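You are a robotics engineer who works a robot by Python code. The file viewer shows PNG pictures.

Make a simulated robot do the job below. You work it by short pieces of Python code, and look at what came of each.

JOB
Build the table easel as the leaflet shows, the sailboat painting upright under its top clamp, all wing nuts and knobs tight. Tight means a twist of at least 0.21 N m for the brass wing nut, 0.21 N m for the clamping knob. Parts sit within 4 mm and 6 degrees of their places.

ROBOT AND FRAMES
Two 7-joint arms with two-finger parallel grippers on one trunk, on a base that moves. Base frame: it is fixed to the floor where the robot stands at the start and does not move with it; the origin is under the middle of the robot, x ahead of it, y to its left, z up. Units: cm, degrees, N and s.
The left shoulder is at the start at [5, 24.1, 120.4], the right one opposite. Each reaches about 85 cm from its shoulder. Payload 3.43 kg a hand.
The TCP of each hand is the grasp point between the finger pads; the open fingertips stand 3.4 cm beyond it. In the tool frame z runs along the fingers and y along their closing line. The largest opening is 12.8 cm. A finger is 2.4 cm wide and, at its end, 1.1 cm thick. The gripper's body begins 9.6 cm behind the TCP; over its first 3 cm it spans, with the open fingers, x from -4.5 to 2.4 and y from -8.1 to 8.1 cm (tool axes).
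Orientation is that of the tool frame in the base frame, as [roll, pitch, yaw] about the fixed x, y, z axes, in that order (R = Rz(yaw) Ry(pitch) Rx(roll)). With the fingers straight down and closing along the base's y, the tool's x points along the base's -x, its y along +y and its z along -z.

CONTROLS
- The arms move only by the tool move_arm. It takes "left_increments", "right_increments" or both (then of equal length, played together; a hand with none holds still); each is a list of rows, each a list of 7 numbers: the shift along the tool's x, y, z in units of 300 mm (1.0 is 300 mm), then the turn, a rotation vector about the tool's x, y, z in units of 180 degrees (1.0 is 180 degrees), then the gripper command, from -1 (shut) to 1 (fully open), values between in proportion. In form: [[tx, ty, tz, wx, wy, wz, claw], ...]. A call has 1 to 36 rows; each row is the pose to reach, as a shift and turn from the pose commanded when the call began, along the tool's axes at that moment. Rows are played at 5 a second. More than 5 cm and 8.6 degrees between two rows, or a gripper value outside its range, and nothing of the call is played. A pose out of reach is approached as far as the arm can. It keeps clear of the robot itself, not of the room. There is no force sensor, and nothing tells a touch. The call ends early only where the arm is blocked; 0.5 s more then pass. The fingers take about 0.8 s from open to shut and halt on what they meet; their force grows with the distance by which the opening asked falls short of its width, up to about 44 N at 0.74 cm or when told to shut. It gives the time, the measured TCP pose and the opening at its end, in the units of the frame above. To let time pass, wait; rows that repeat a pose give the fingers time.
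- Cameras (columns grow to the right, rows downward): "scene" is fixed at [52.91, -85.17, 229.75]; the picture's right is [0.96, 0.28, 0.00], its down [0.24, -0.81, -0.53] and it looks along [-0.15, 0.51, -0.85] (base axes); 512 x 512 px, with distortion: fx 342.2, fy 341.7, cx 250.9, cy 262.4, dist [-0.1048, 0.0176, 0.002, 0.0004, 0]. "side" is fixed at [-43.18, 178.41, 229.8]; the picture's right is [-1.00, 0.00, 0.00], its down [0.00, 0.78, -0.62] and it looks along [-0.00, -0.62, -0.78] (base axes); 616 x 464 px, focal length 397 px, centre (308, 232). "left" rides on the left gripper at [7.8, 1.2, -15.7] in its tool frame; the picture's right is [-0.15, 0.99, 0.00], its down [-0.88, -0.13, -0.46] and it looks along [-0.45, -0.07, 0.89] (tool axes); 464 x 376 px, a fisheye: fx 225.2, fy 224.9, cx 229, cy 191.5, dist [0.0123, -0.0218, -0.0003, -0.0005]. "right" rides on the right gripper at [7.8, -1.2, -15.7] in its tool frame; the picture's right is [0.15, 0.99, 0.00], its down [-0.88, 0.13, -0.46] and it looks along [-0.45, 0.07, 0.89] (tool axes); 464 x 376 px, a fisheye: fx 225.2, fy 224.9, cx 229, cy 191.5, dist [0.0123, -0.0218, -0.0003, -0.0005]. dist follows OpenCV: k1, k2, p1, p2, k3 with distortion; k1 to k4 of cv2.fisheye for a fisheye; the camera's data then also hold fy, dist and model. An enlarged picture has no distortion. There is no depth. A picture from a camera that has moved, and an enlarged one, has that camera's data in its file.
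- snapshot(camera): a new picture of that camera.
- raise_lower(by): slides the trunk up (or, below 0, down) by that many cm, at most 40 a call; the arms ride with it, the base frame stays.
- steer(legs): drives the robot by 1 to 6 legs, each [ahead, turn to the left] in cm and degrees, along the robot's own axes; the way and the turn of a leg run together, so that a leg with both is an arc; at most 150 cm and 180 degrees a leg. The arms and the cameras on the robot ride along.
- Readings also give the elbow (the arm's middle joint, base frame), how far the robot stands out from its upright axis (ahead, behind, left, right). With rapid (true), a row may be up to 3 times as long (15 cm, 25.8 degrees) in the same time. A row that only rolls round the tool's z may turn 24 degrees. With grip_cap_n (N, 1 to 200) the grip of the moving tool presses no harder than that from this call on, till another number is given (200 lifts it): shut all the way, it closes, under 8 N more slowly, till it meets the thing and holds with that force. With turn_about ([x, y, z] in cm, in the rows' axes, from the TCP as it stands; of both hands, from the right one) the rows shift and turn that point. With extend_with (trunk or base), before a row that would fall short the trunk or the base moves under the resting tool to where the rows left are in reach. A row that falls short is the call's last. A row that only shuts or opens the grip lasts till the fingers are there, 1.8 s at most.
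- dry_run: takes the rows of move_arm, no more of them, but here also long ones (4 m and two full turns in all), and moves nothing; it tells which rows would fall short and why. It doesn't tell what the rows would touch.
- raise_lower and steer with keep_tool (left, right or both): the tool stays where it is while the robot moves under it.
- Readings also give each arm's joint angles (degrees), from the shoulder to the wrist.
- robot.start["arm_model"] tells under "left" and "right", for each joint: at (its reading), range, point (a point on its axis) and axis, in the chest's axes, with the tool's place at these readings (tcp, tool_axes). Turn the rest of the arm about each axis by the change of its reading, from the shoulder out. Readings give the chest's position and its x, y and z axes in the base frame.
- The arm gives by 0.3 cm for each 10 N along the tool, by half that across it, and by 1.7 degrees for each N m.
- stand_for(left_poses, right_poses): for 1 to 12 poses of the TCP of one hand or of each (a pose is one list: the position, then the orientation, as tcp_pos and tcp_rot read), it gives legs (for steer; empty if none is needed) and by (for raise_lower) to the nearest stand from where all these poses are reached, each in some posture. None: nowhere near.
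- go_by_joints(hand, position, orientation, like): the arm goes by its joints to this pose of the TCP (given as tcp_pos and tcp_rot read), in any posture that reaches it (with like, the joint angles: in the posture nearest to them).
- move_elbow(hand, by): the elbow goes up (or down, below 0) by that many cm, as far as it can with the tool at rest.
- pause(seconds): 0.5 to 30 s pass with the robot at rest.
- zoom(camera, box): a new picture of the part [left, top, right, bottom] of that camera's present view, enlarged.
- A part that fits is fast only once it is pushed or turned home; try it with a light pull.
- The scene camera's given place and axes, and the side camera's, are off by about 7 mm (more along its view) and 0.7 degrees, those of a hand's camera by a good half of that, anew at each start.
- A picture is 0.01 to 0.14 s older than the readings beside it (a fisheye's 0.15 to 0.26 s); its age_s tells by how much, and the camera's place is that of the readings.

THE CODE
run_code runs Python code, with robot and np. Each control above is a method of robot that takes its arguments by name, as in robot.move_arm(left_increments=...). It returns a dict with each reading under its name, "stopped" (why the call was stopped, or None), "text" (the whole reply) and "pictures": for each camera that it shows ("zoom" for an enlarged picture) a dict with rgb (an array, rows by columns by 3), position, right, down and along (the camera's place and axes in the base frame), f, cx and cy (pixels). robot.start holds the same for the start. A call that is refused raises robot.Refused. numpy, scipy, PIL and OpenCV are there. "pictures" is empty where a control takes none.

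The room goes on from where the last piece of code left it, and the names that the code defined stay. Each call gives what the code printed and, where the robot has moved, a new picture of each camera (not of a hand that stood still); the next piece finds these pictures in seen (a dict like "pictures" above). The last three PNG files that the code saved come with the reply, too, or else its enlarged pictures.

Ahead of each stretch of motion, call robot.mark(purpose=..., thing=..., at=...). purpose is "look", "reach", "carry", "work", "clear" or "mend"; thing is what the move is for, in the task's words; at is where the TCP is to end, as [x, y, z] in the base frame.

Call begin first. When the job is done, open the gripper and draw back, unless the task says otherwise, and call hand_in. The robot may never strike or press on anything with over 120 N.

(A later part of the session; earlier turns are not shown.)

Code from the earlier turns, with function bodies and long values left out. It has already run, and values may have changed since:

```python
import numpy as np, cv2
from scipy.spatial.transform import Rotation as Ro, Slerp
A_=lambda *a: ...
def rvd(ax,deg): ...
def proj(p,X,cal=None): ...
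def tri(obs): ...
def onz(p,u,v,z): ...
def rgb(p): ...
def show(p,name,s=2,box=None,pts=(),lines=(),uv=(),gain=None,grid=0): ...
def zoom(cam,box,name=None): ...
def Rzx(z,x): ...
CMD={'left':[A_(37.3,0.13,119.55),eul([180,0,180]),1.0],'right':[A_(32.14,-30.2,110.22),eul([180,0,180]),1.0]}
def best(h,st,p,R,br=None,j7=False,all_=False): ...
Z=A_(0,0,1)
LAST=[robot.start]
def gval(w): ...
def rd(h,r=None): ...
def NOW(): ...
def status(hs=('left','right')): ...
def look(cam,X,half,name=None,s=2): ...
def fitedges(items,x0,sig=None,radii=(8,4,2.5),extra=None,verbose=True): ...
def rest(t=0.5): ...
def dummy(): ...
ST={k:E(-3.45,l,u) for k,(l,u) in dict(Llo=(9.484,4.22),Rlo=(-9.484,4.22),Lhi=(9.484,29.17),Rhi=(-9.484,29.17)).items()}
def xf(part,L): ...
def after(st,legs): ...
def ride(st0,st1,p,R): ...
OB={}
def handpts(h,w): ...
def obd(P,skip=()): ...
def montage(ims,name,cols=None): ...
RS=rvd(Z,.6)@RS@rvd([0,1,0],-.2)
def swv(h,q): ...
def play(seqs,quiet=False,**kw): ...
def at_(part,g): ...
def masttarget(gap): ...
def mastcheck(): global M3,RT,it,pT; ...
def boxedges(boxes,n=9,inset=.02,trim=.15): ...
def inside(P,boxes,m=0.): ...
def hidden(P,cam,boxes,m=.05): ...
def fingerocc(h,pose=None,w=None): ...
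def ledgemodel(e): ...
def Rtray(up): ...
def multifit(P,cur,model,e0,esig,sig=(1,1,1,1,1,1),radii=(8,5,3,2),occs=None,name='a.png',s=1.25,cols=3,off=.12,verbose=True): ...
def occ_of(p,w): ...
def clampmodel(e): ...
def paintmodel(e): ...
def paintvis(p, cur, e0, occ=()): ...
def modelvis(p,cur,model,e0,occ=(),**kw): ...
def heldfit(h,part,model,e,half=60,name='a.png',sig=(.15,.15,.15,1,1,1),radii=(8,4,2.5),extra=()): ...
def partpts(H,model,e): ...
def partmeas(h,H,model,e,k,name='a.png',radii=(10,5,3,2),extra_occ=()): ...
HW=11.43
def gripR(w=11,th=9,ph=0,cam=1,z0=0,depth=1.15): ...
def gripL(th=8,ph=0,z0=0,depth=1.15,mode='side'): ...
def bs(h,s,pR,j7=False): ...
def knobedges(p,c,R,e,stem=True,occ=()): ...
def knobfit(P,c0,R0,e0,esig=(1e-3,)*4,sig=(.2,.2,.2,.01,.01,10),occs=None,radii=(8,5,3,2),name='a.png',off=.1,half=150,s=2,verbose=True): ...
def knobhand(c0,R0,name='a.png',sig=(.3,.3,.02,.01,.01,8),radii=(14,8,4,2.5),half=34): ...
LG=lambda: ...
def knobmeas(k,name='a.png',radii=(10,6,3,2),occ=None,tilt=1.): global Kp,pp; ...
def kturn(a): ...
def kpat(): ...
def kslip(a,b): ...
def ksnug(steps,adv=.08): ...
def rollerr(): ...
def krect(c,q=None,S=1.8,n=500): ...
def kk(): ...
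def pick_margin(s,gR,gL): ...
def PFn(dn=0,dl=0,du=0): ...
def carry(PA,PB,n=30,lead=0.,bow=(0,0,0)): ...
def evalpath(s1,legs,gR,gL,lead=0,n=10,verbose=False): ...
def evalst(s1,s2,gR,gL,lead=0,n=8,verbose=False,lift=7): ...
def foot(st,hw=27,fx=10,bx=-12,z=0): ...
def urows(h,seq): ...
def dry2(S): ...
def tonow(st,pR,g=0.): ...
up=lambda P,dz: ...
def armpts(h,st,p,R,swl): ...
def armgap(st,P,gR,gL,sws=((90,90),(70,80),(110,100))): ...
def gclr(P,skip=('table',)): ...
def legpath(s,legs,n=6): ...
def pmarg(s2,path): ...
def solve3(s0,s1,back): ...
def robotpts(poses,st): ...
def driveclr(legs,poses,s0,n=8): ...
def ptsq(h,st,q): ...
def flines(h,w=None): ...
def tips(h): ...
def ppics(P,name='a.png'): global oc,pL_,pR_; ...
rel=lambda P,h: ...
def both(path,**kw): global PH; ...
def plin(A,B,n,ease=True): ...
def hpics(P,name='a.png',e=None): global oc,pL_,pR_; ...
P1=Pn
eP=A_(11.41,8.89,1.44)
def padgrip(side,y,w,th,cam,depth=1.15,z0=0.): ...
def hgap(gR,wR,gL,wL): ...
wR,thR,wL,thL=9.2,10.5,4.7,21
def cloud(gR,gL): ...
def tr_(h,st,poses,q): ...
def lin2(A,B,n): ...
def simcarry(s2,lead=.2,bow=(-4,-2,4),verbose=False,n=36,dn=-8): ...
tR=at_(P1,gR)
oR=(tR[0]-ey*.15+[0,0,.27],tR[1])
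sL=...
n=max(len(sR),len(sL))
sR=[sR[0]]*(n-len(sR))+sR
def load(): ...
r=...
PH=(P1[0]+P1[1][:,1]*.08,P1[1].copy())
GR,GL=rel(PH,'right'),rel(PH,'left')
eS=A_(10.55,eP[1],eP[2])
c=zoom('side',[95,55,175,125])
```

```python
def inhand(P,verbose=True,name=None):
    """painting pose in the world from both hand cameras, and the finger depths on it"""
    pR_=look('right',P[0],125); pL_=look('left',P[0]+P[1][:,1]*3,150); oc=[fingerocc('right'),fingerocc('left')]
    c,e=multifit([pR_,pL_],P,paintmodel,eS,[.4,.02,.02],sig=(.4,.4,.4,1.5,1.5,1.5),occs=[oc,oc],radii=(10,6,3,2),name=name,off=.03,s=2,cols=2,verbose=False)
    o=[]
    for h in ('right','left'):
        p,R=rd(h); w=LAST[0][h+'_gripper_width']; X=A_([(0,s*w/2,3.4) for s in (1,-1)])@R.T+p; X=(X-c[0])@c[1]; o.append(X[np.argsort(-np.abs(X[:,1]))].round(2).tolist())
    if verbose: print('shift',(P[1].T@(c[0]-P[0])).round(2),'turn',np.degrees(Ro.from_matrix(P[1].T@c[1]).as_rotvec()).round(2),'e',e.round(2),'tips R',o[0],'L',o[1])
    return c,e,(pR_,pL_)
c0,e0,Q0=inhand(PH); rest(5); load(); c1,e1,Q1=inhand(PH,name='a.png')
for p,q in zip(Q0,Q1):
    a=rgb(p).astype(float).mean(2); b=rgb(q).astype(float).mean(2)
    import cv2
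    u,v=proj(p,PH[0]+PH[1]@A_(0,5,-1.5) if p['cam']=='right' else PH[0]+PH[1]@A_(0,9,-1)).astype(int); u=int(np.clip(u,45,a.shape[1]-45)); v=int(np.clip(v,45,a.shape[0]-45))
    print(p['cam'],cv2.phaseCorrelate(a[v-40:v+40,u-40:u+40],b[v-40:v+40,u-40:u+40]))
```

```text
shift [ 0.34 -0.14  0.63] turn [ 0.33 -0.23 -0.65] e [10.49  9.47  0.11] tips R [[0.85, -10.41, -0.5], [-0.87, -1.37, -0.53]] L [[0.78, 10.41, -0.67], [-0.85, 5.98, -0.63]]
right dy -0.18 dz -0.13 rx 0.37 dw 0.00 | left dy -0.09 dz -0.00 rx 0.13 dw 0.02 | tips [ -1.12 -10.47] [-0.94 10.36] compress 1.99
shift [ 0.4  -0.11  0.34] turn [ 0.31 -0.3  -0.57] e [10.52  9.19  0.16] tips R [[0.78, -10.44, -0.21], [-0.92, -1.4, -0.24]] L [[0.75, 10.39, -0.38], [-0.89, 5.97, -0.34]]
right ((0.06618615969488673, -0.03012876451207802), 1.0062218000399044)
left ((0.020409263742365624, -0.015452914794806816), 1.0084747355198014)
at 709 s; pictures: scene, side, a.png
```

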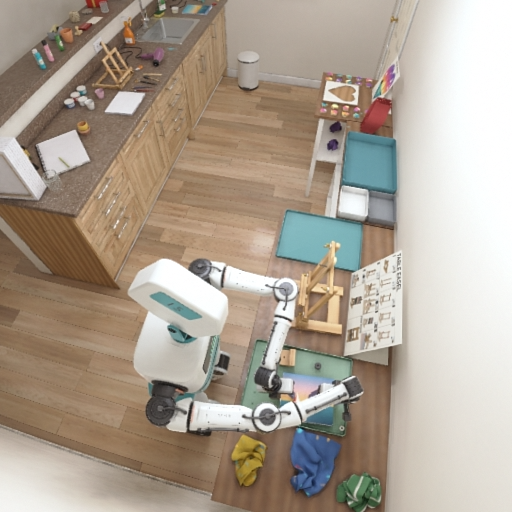

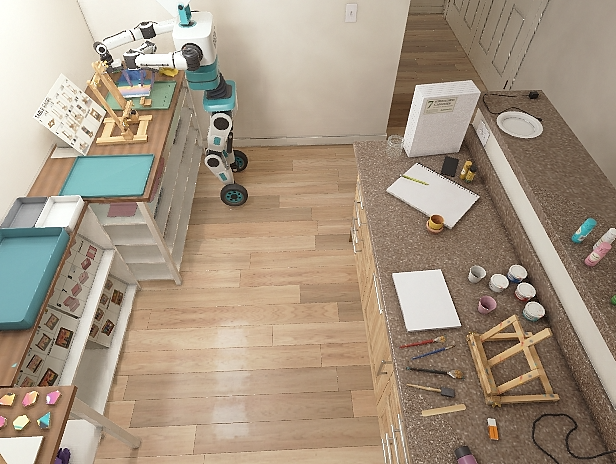

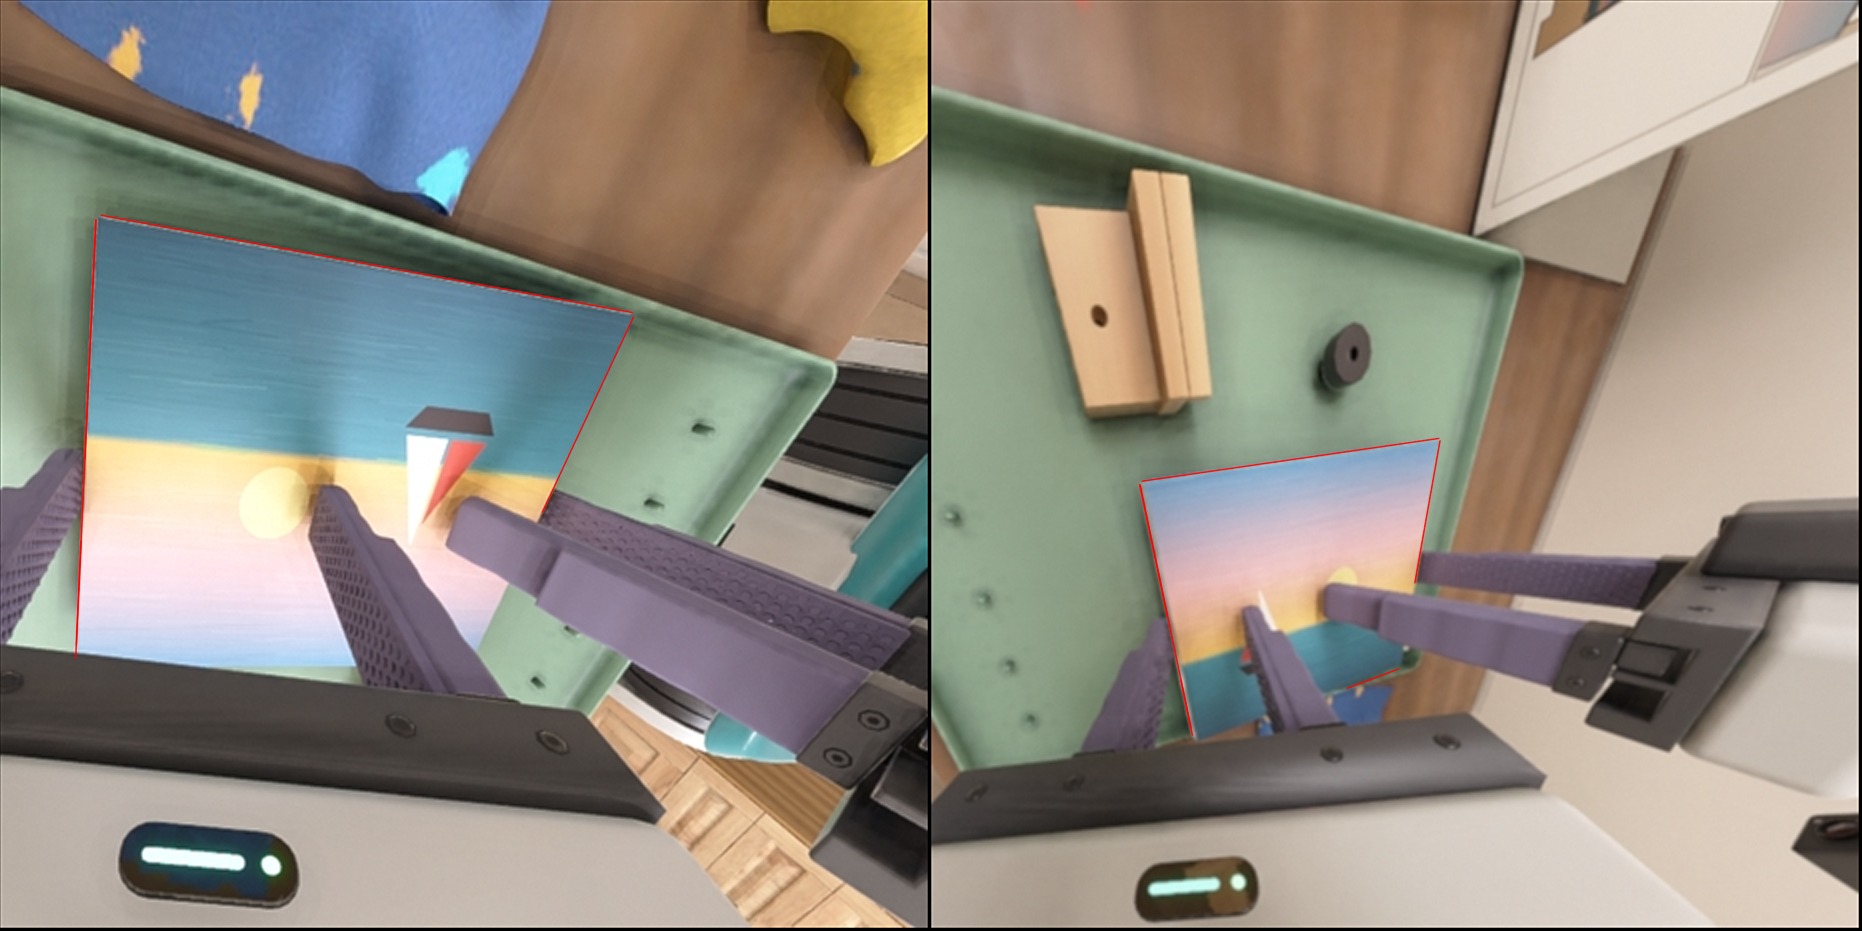

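```python
def inhand(P,verbose=True,name=None,fixed=False):
    pR_=look('right',P[0],125); pL_=look('left',P[0]+P[1][:,1]*3,150); oc=[fingerocc('right'),fingerocc('left')]; Q=[pR_,pL_]
    if fixed: Q+=[look('scene',P[0],45),look('side',P[0],32)]
    pm=lambda e:paintmodel([e[0],eP[1],eP[2]])
    c,e=multifit(Q,P,pm,eS[:1],[.4],sig=(.4,.4,.4,1.5,1.5,1.5),occs=[oc]*len(Q),radii=(10,6,3,2),name=name,off=.02,s=1.6,cols=2,verbose=False)
    o=[]
    for h in ('right','left'):
        p,R=rd(h); w=LAST[0][h+'_gripper_width']; X=A_([(0,s*w/2,3.4) for s in (1,-1)])@R.T+p; X=(X-c[0])@c[1]; o.append(X[np.argsort(-np.abs(X[:,1]))][0].round(2).tolist())
    if verbose: print('shift',(P[1].T@(c[0]-P[0])).round(2),'turn',np.degrees(Ro.from_matrix(P[1].T@c[1]).as_rotvec()).round(2),'e',e.round(2),'tips R',o[0],'L',o[1])
    return c,e,Q
c0,e0,Q0=inhand(PH)
GR0,GL0=GR,GL; GR=(GR[0]-A_(0,.25,0),GR[1]); GL=(GL[0]+A_(0,.25,0),GL[1]); PB=up(PH,.4)
r=play({h:[(*x,CMD[h][2]) for x in lin2(CMD[h][:2],at_(PB,g),2)] for h,g in (('right',GR),('left',GL))},quiet=True); PH=PB; rest(); load(); eS[0]+=.25
c1,e1,Q1=inhand(PH,name='a.png')
```

```text
shift [ 0.41 -0.11 -0.08] turn [ 0.27  0.22 -0.63] e [10.5] tips R [0.79, -10.44, 0.21] L [0.73, 10.39, 0.06]
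right dy -0.08 dz -0.06 rx 0.17 dw -0.01 | left dy -0.01 dz -0.08 rx -0.07 dw 0.04 | tips [ -1.46 -10.59] [-1.44 10.56] compress 1.67
shift [0.66 0.07 0.12] turn [-0.1  -0.87 -3.83] e [11.36] tips R [1.21, -10.7, -0.06] L [-0.19, 10.41, -0.05]
at 710 s; pictures: scene, right, left, side, a.png
```

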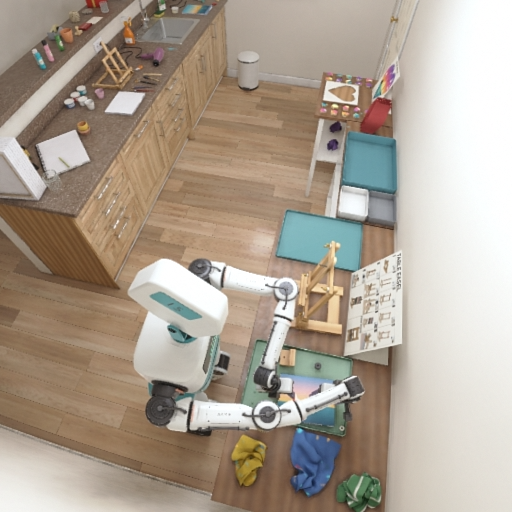

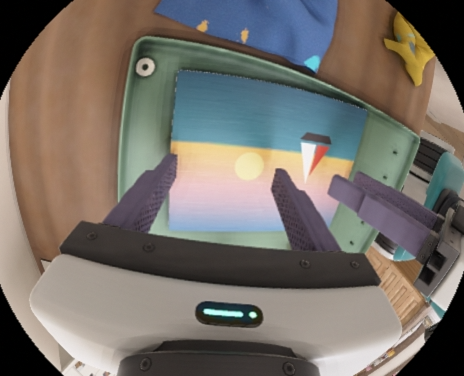

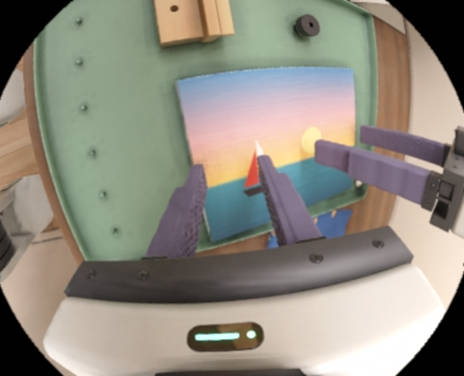

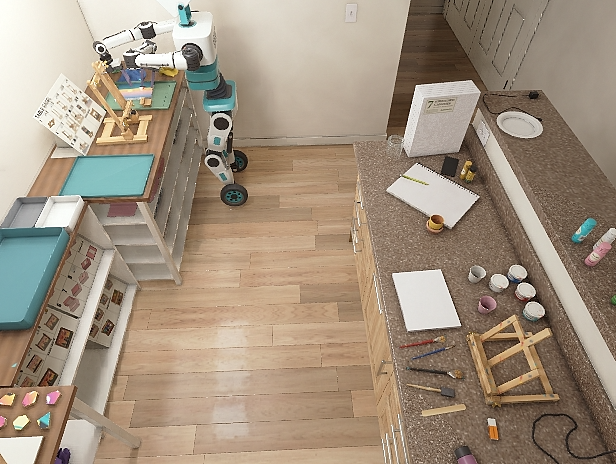

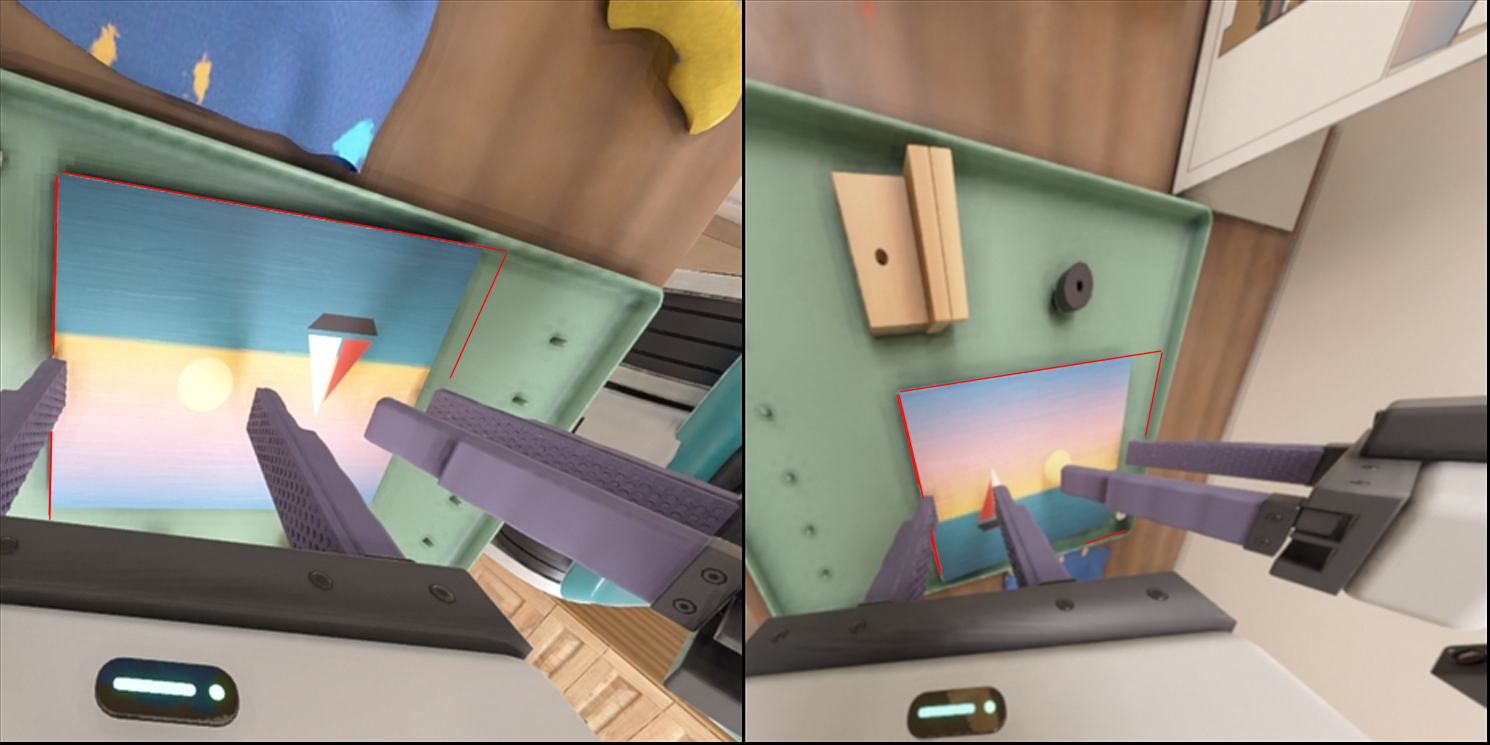

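```python
pR_=look('right',P1[0],125); pL_=look('left',P1[0]+P1[1][:,1]*3,150); oc=[fingerocc('right'),fingerocc('left')]
Pn,en=multifit([pR_,pL_],P1,lambda e:paintmodel(eP),[0.],[.1],sig=(.05,.6,.6,1,.1,.1),occs=[oc,oc],radii=(14,8,4,2),name='b.png',off=.05,s=1.6,cols=2)
print(P1[1].T@(Pn[0]-P1[0]),np.degrees(Ro.from_matrix(P1[1].T@Pn[1]).as_rotvec()))
TS=zoom('scene',[228,335,298,445]); TD=zoom('side',[140,62,185,115])
def gridl(z,xs,ys): return [A_([(x,ys[0],z),(x,ys[-1],z)]) for x in xs]+[A_([(xs[0],y,z),(xs[-1],y,z)]) for y in ys]
montage([show(TS,None,2,lines=gridl(86.8,(35,40,45,50),(-75,-70,-65,-60,-55,-50,-45,-40,-35))),show(TD,None,2)],'a.png')
```

```text
pose [ 0.293 -0.043 -0.008  0.058 -0.025 -0.811] sizes [-0.] offsets [-0.11  0.03 -0.02  0.03 -0.03  0.  ]
[ 0.293 -0.043 -0.008] [ 0.058 -0.025 -0.811]
at 710 s; pictures: b.png, a.png
```

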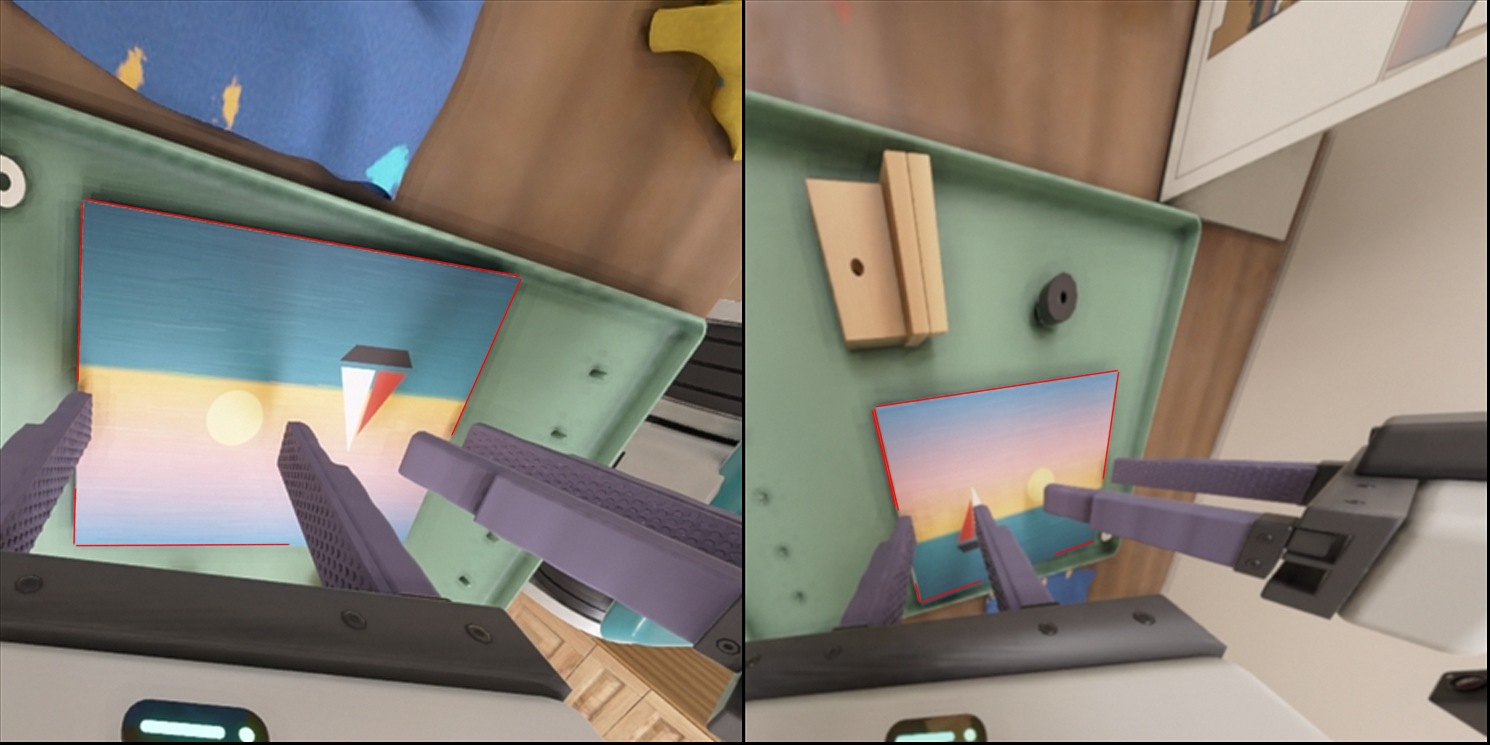

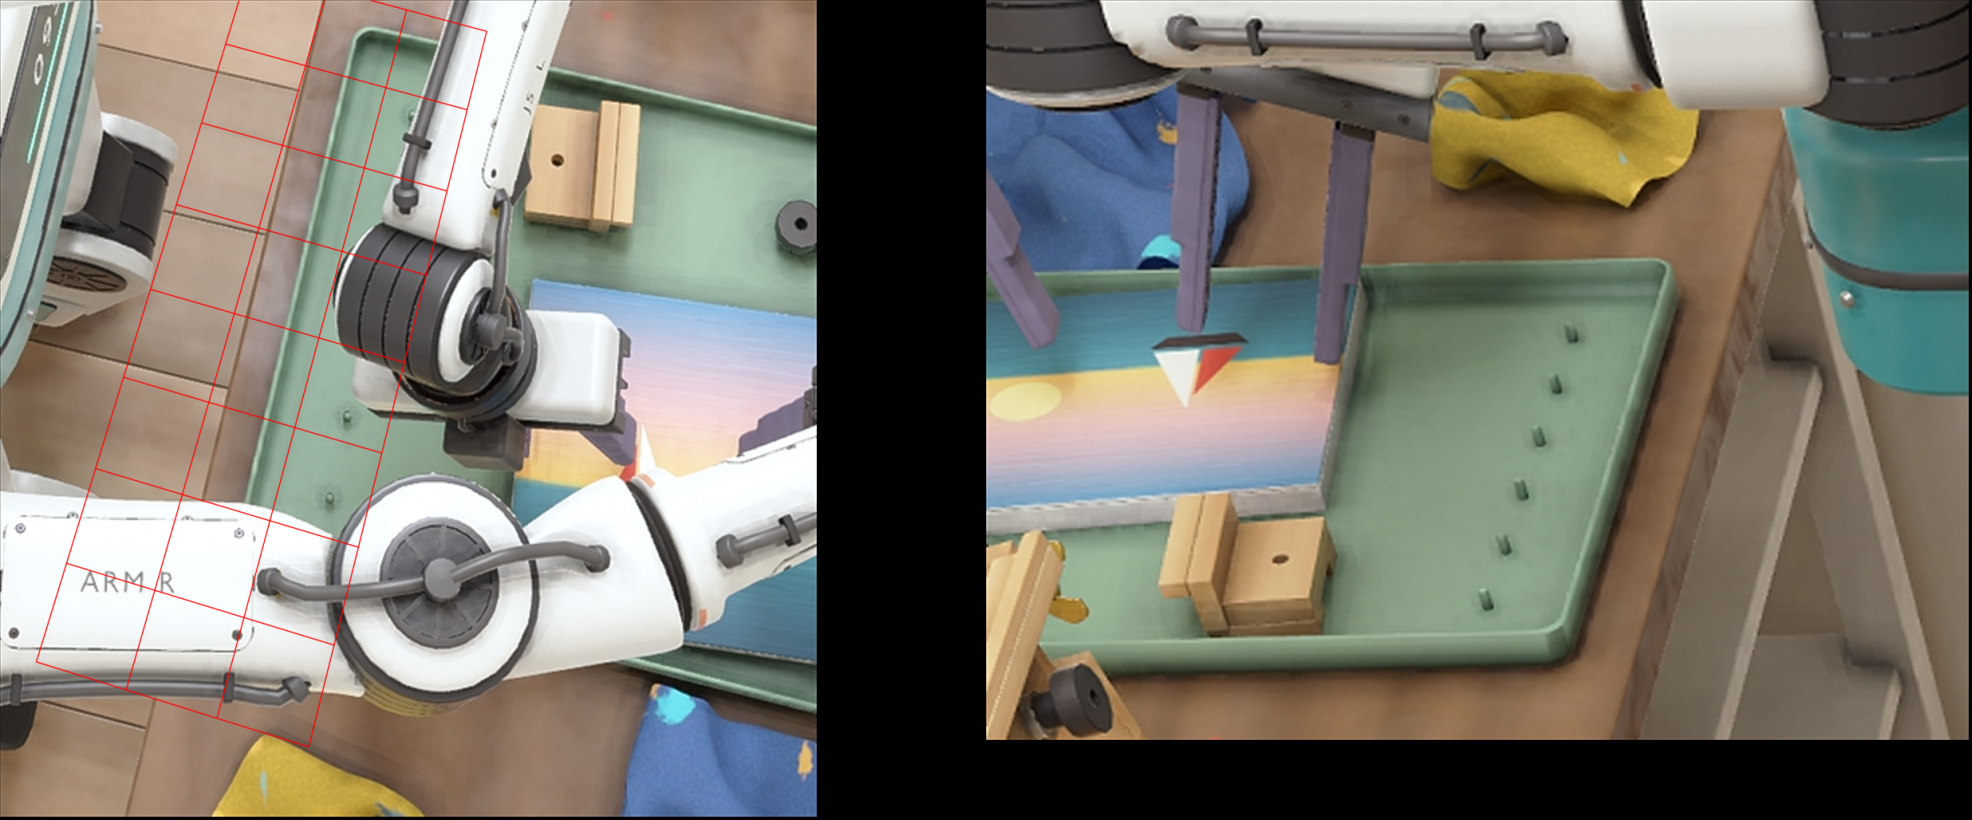

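```python
def px(u,v,s=2,off=0): return (u-off)/s,v/s
offs=986
print('size',rgb(TS).shape,rgb(TD).shape)
for nm,(a,b) in {'pin4 tip':((347,413),(1537,430)),'pin5 tip':((329,496),(1554,377)),'pin1 tip':((411,115),(1484,593))}.items():
    print(nm,tri([(TS,*px(*a)),(TD,*px(*b,off=offs))]))
for nm,(a,b) in {'pin3':((347,413),(1554,377)),'pin':((329,496),(1569,326))}.items():
    print(nm,tri([(TS,*px(*a)),(TD,*px(*b,off=offs))]))
print('corner',tri([(TS,*px(360,33)),(TD,*px(1557,628,off=offs))]))
print('near rim (scene)',[onz(TS,*px(*a),86.8).round(1) for a in [(351,50),(307,260),(247,495)]])
print('rim (side)',[onz(TD,*px(*a,off=offs),86.8).round(1) for a in [(1565,622),(1672,268),(1655,260),(1380,266)]])
print('table edge',[onz(TS,*px(*a),85).round(1) for a in [(322,5),(268,230),(212,495),(132,800)]],[onz(TD,*px(*a,off=offs),85).round(1) for a in [(1612,735),(1785,130)]])
print('yellow',[onz(TD,*px(*a,off=offs),85.3).round(1) for a in [(1630,207),(1450,190)]],onz(TS,*px(268,738),86).round(1),'blue',onz(TS,*px(655,686),86).round(1))
def flatfit(P,Q,z=86.92):
    y0=np.degrees(np.arctan2(P[1][1,1],P[1][0,1]))
    def pose(x): 
        ey=rvd(Z,y0+x[2])@A_(1,0,0); ex=A_(0,0,-1); return A_(P[0][0]+x[0],P[0][1]+x[1],z),np.stack([ex,ey,np.cross(ex,ey)],1)
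    oc=[fingerocc('right'),fingerocc('left')]; fns=[modelvis(p,pose([0,0,0]),paintmodel,eP,occ=oc) for p in Q]
    x=fitedges([(p,lambda x,f=f:xf(pose(x),f(eP))) for p,f in zip(Q,fns)],np.zeros(3),sig=(.5,.5,1),radii=(12,7,4,2),verbose=False); return pose(x)
for Q in ([pR_],[pL_],[look('scene',P1[0],45)]):
    c=flatfit(P1,Q); print(Q[0]['cam'],c[0],np.degrees(np.arctan2(-c[1][1,1],-c[1][0,1])))
print(P1[0]); dummy()
```

```text
size (512, 512, 3) (464, 616, 3)
pin4 tip (array([ 47.75 , -54.351,  91.372]), [array([58.8, -5.2]), array([ 46. , -11.9])])
pin5 tip (array([ 47.871, -57.96 ,  91.389]), [array([58.4, -4.9]), array([ 46.8, -12.4])])
pin1 tip (array([ 46.775, -41.205,  92.758]), [array([53.7, -5.5]), array([38.8, -9.4])])
pin3 (array([ 47.203, -54.957,  93.011]), [array([51.3, -4.4]), array([ 40.5, -10.6])])
pin (array([ 47.369, -58.495,  93.002]), [array([51.5, -4.2]), array([ 41.5, -11.1])])
corner (array([ 43.516, -38.297,  93.215]), [array([53., -5.]), array([37.5, -9.4])])
near rim (scene) [array([ 38.1, -38.9,  86.8]), array([ 38.9, -49.1,  86.8]), array([ 39.2, -59.8,  86.8])]
rim (side) [array([ 49.9, -47.6,  86.8]), array([ 51.3, -71.8,  86.8]), array([ 52.1, -72.4,  86.8]), array([ 62.6, -72. ,  86.8])]
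table edge [array([ 35.9, -36.5,  85. ]), array([ 36.5, -47.8,  85. ]), array([ 37.6, -59.9,  85. ]), array([ 38. , -72.8,  85. ])] [array([ 47.7, -43.2,  85. ]), array([ 50.3, -85.3,  85. ])]
yellow [array([ 54.9, -78.9,  85.3]), array([ 62.3, -80.2,  85.3])] [ 43. -69.  86.] blue [ 58.6 -62.5  86. ]
right [ 68.047 -55.924  86.92 ] 7.554342230413009
left [ 68.161 -55.996  86.92 ] 7.579704683653608
scene [ 68.256 -55.941  86.92 ] 7.013436963646624
[ 68.135 -55.949  86.987]
at 710 s; pictures: a.png
```

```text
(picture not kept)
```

```python
def px(u,v,s=1.596,off=0): return (u-off)/s,v/s
for nm,(a,b) in {'a':((347,413),(1537,430)),'b':((329,496),(1554,377)),'1':((411,115),(1484,593)),'a2':((347,413),(1554,377)),'b2':((329,496),(1569,326))}.items():
    print(nm,tri([(TS,*px(*a)),(TD,*px(*b,off=offs))]))
print('corner',tri([(TS,*px(360,33)),(TD,*px(1557,628,off=offs))]))
print('near rim (scene)',[onz(TS,*px(*a),86.8).round(1) for a in [(351,50),(307,260),(247,495)]])
print('rim (side)',[onz(TD,*px(*a,off=offs),86.8).round(1) for a in [(1565,622),(1672,268),(1655,260),(1380,266)]])
print('table edge',[onz(TS,*px(*a),85).round(1) for a in [(322,5),(268,230),(212,495),(132,800)]],[onz(TD,*px(*a,off=offs),85).round(1) for a in [(1612,735),(1785,130)]])
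print('yellow',[onz(TD,*px(*a,off=offs),85.3).round(1) for a in [(1630,207),(1450,190)]],onz(TS,*px(268,738),86).round(1),'blue',onz(TS,*px(655,686),86).round(1))
P1=flatfit(P1,[pR_,pL_]); print(P1)
```

```text
a (array([ 48.247, -57.68 ,  84.09 ]), [array([ 9. , -0.8]), array([ 7. , -1.8])])
b (array([ 48.416, -62.214,  84.093]), [array([ 8.9, -0.7]), array([ 7.2, -1.9])])
1 (array([ 46.872, -40.982,  86.154]), [array([ 0.6, -0.1]), array([ 0.4, -0.1])])
a2 (array([ 47.54 , -58.376,  86.258]), [array([-0.2,  0. ]), array([-0.2,  0. ])])
b2 (array([ 47.769, -62.811,  86.234]), [array([ 0.3, -0. ]), array([ 0.3, -0.1])])
corner (array([ 42.613, -37.185,  86.853]), [array([-0.1,  0. ]), array([-0.1,  0. ])])
near rim (scene) [array([ 42.4, -38.3,  86.8]), array([ 43.2, -51. ,  86.8]), array([ 43.4, -64.1,  86.8])]
rim (side) [array([ 42.4, -37.7,  86.8]), array([ 43.6, -66.9,  86.8]), array([ 44.6, -67.6,  86.8]), array([ 57.6, -67.2,  86.8])]
table edge [array([ 39.8, -35.5,  85. ]), array([ 40.4, -49.5,  85. ]), array([ 41.4, -64.3,  85. ]), array([ 41.7, -79.7,  85. ])] [array([ 39.5, -31.8,  85. ]), array([ 41.7, -82.7,  85. ])]
yellow [array([ 47.7, -75. ,  85.3]), array([ 56.9, -76.6,  85.3])] [ 47.8 -75.1  86. ] blue [ 66.9 -67.2  86. ]
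(array([ 68.079, -55.954,  86.92 ]), array([[ 0.   , -0.991, -0.131],
       [ 0.   , -0.131,  0.991],
       [-1.   ,  0.   ,  0.   ]]))
at 710 s; pictures: none, as the robot has not moved
```

```python
LEG3=[[-13,0],[-7,-4.4]]; s1=NOW(); s3=after(s1,LEG3); P3=ride(s1,s3,*P1); P3=(A_(P3[0][0],P3[0][1],86.85+1.44),P3[1]); print(s3,P3[0],[(P3[0]+P3[1]@A_(0,a*HW,b*eP[1])).round(1) for a in (1,-1) for b in (1,-1)])
def pinch(psi,cam,z0=2.,ov=3.1):
    t=np.radians(psi); z=A_(0,-np.cos(t),-np.sin(t)); x=cam*A_(0,-np.sin(t),np.cos(t))
    return A_(.72,HW-ov,z0)-3.4*z,Rzx(z,x)
def back(pR,d): return pR[0]-pR[1][:,2]*d,pR[1]
for psi in (20,30,40,50):
    for cam in (1,-1):
        g=pinch(psi,cam); o=[]
        for pR in (at_(P3,g),back(at_(P3,g),5.5),at_(up(P3,8),g)):
            b=best('left',s3,*pR,br=[0,2],j7=True); o.append((round(float(b[0])),int(b[1]),b[3].astype(int).tolist()) if b else None)
        print(psi,cam,o)
```

```text
(np.float64(-3.3051863361806646), np.float64(-55.944485221240825), 0.7999999999999998, 120.83) [ 47.873 -61.441  88.29 ] [array([ 36. , -53.2,  88.3]), array([ 36.9, -70.9,  88.3]), array([ 58.8, -51.9,  88.3]), array([ 59.8, -69.7,  88.3])]
20 1 [(-3, 50, [31, 19, -103, 104, -65, -81, 11]), (-28, -110, [-55, -50, -3, 109, 95, -50, 124]), (-3, 40, [27, 22, -91, 118, -62, -76, -6])]
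20 -1 [(-3, 50, [31, 19, -103, 104, -65, -81, -169]), (-28, -110, [-55, -50, -3, 109, 95, -50, -56]), (-3, 40, [27, 22, -91, 118, -62, -76, 174])]
30 1 [(6, 60, [35, 27, -105, 107, -67, -70, 17]), (-18, 50, [28, 32, -105, 113, -75, -71, 15]), (6, 60, [40, 29, -102, 122, -57, -72, 4])]
30 -1 [(6, 60, [35, 27, -105, 107, -67, -70, -163]), (-18, 50, [28, 32, -105, 113, -75, -71, -165]), (6, 80, [58, 23, -120, 122, -50, -87, -165])]
40 1 [(19, 80, [47, 31, -115, 108, -68, -64, 27]), (-3, 40, [2, 39, -70, 114, -93, -35, 22]), (19, 70, [44, 37, -102, 123, -59, -58, 11])]
40 -1 [(19, 90, [55, 27, -125, 108, -64, -72, -149]), (-3, 40, [2, 39, -70, 114, -93, -35, -158]), (16, 100, [71, 25, -131, 123, -51, -80, -153])]
50 1 [(26, 90, [51, 36, -115, 107, -77, -52, 38]), (20, 90, [43, 46, -111, 113, -87, -50, 39]), (22, 80, [48, 43, -102, 122, -65, -43, 22])]
50 -1 [(26, 90, [51, 36, -115, 107, -77, -52, -142]), (20, 90, [43, 46, -111, 113, -87, -50, -141]), (22, 100, [69, 36, -125, 122, -62, -59, -148])]
at 710 s; pictures: none, as the robot has not moved
```

```python
gP=pinch(45,1); hl=np.vstack(list(handpts('left',2.6).values()))
for nm,pR in (('place',at_(PFn(),gP)),('lifted',at_(PFn(0,0,1.2),gP)),('pick',at_(P3,gP))):
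    print(nm,pR[0].round(1),{k:obd(X@pR[1].T+pR[0]) for k,X in handpts('left',2.6).items()})
for y in (-30,-36,-42,-48):
    for x in (2,8,14):
        o=[]
        for h in (-15,0,15,30,45):
            bb=[best('left',(x,y,h,120.8),*at_(P,gP),br=[0,2],j7=True) for P in (PFn(),PFn(-10,0,1.2))]
            o.append(round(float(min(b[0] for b in bb))) if all(bb) else None)
        print(x,y,o)
print(best('left',(12,-36,10,120.8),*at_(PFn(),gP),br=[0,2],j7=True))
```

```text
place [ 59.3  -4.5 113.3] {'fing': (np.float64(0.0), 'upL'), 'body': (np.float64(4.331395113691714), 'railhi'), 'cam': (np.float64(5.910489805611579), 'upL')}
lifted [ 59.5  -4.5 114.5] {'fing': (np.float64(0.0), 'upL'), 'body': (np.float64(4.334157732080625), 'railhi'), 'cam': (np.float64(6.770676259033059), 'upL')}
pick [ 36.9 -57.6  87.6] {'fing': (np.float64(0.0), 'table'), 'body': (np.float64(6.628903636087472), 'table'), 'cam': (np.float64(4.964119274204408), 'table')}
2 -30 [22, 18, None, None, None]
8 -30 [22, 23, 18, None, None]
14 -30 [22, 23, 23, 15, None]
2 -36 [15, 9, None, None, None]
8 -36 [18, 18, 8, None, None]
14 -36 [18, 21, 18, None, None]
2 -42 [8, None, None, None, None]
8 -42 [14, 11, None, None, None]
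14 -42 [14, 14, 11, None, None]
2 -48 [None, None, None, None, None]
8 -48 [6, None, None, None, None]
14 -48 [9, 8, None, None, None]
(np.float64(18.1), np.float64(90.0), np.int64(0), array([102.,  45., -94.,  60., 142., -97., 112.]))
at 710 s; pictures: none, as the robot has not moved
```

```python
for k in ('upL','upR','mast','railhi','raillo','nutLhi','nutLlo','ledgeM','ledgeB'):
    o,R,lo,hi=OB[k]; X=A_([(a,b,c) for a in (lo[0],hi[0]) for b in (lo[1],hi[1]) for c in (lo[2],hi[2])])@R.T+o; Y=(X-ST['Clo'])@RS; print(k,Y.min(0).round(2),Y.max(0).round(2))
F=handpts('left',2.)['fing']; print([(float(z),F[np.isclose(F[:,2],z),1].max().round(2),F[np.isclose(F[:,2],z),0].max().round(2)) for z in np.unique(F[:,2].round(3))])
p,R=rd('left'); w=LAST[0]['left_gripper_width']; q=look('side',p,16)
L=[A_([(x,s*(w/2+t),z) for z in (3.4,-9.6)])@R.T+p for s in (1,-1) for t in (0,1.1,2.) for x in (1.2,)]+[A_([(1.2,s*w/2,z),(1.2,s*(w/2+2),z)])@R.T+p for s in (1,-1) for z in (3.4,0,-3,-6)]
q2=look('side',ST['Clo']+RS@A_(4,5,14),28)
montage([show(q,None,1.6,lines=L),show(q2,None,1.6)],'a.png')
```

```text
upL [ 4.89  8.37 -5.33] [ 6.63 10.67 29.18]
upR [  4.7  -10.59  -5.38] [ 6.44 -8.3  29.13]
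mast [ 3.04 -1.5  -2.26] [ 4.07  1.36 31.34]
railhi [  3.75 -11.52  23.5 ] [ 5.29 11.5  26.36]
raillo [  3.72 -11.39  -1.4 ] [ 5.27 11.63  1.46]
nutLhi [ 1.24  7.9  23.31] [ 3.43 11.23 26.62]
nutLlo [ 1.38  7.75 -1.61] [ 3.53 11.05  1.69]
ledgeM [ 0.38 -7.06  2.19] [2.98 6.94 3.99]
ledgeB [ 1.78 -3.26 -1.61] [3.78 3.14 3.29]
[(-9.6, np.float64(3.4), np.float64(1.4)), (-8.4, np.float64(3.4), np.float64(1.4)), (-7.2, np.float64(3.4), np.float64(1.4)), (-6.0, np.float64(3.4), np.float64(1.4)), (-4.8, np.float64(3.4), np.float64(1.4)), (-3.6, np.float64(3.4), np.float64(1.4)), (-2.4, np.float64(3.4), np.float64(1.4)), (-1.2, np.float64(3.4), np.float64(1.4)), (0.0, np.float64(3.4), np.float64(1.4)), (0.68, np.float64(2.3), np.float64(1.2)), (1.36, np.float64(2.3), np.float64(1.2)), (2.04, np.float64(2.3), np.float64(1.2)), (2.72, np.float64(2.3), np.float64(1.2)), (3.4, np.float64(2.3), np.float64(1.2))]
at 710 s; pictures: a.png
```

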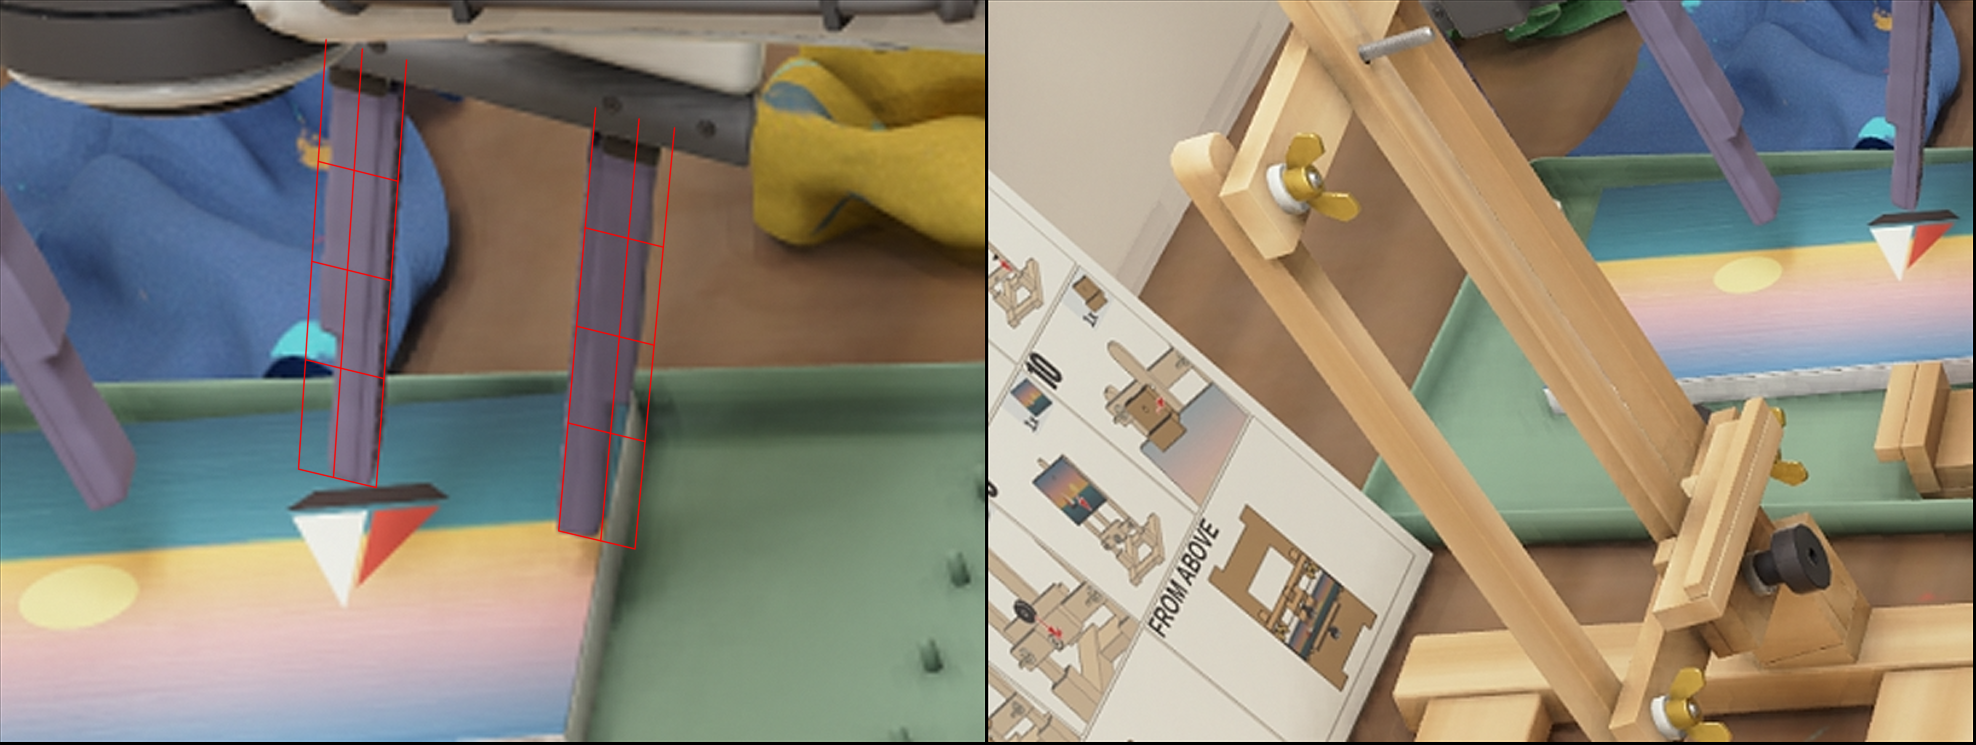

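```python
ey=P1[1][:,1]
def pads(P,y,w,dR=1.22,dL=1.12): return (*at_(P,padgrip(-1,y,w,thR,-1,depth=dR)),gval(w)),(*at_(P,padgrip(1,y,wL,thL,1,depth=dL)),gval(wL))
oR=pads(P1,11.95,12.4)[0]; oL=pads(P1,11.98,wL)[1]
hi=lambda a,d:(a[0]+[0,0,d],a[1],a[2])
sR=[hi(oR,2.6),hi(oR,2.6),hi(oR,2.4),hi(oR,1.7),hi(oR,.9),hi(oR,.3),oR]
sL=[(CMD['left'][0]+(hi(oL,2.6)[0]-CMD['left'][0])*.5,oL[1],oL[2]),hi(oL,2.6),hi(oL,2.4),hi(oL,1.7),hi(oL,.9),hi(oL,.3),oL]
print((oR[0]-CMD['right'][0]).round(2),(oL[0]-CMD['left'][0]).round(2)); print(dry2({'right':sR,'left':sL}))
robot.mark(purpose='mend',thing='sailboat painting',at=[float(v) for v in oR[0]])
r=play({'right':sR,'left':sL},quiet=True); rest(); load()
t=[tips('right')[4],tips('left')[4]]
assert t[0][1]<-11.55 and t[1][1]>11.55 and t[0][0]>.85 and t[1][0]>.8
S=[pads(P1,y,w) for y,w in ((11.5,11.6),(11.1,10.8),(10.8,10.2),(10.55,9.7))]
S+=[pads(up(P1,2.35*f),10.55-.45*i/6,9.7) for i,f in enumerate((.08,.25,.48,.72,.91,1),1)]
robot.mark(purpose='carry',thing='sailboat painting',at=[float(v) for v in S[-1][0][0]])
r=play({'right':[s[0] for s in S],'left':[s[1] for s in S]},quiet=True); rest(); load()
PH=up(P1,2.1); eS[0]=10.4; c,e,Q=inhand(PH,name='a.png',fixed=True); print(c[0])
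```

```text
[-0.19 -0.03 -2.38] [-1.53 -0.17 -2.59]
every row is in reach
right dy 0.12 dz -0.02 rx 0.00 dw 0.00 | left dy 0.03 dz -0.13 rx 0.10 dw 0.04 | tips [  1.18 -11.84] [ 0.99 12.03] compress -1.05
right dy 0.09 dz -0.07 rx 0.60 dw -0.02 | left dy -0.17 dz -0.06 rx 0.60 dw 0.07 | tips [ -1.26 -10.06] [-1.22 10.36] compress 2.40
shift [0.13 0.03 0.06] turn [-0.02  0.36 -0.57] e [10.23] tips R [0.81, -10.09, 0.07] L [0.65, 10.33, -0.18]
[ 68.038 -55.897  88.889]
at 716 s; pictures: scene, right, side, a.png
```

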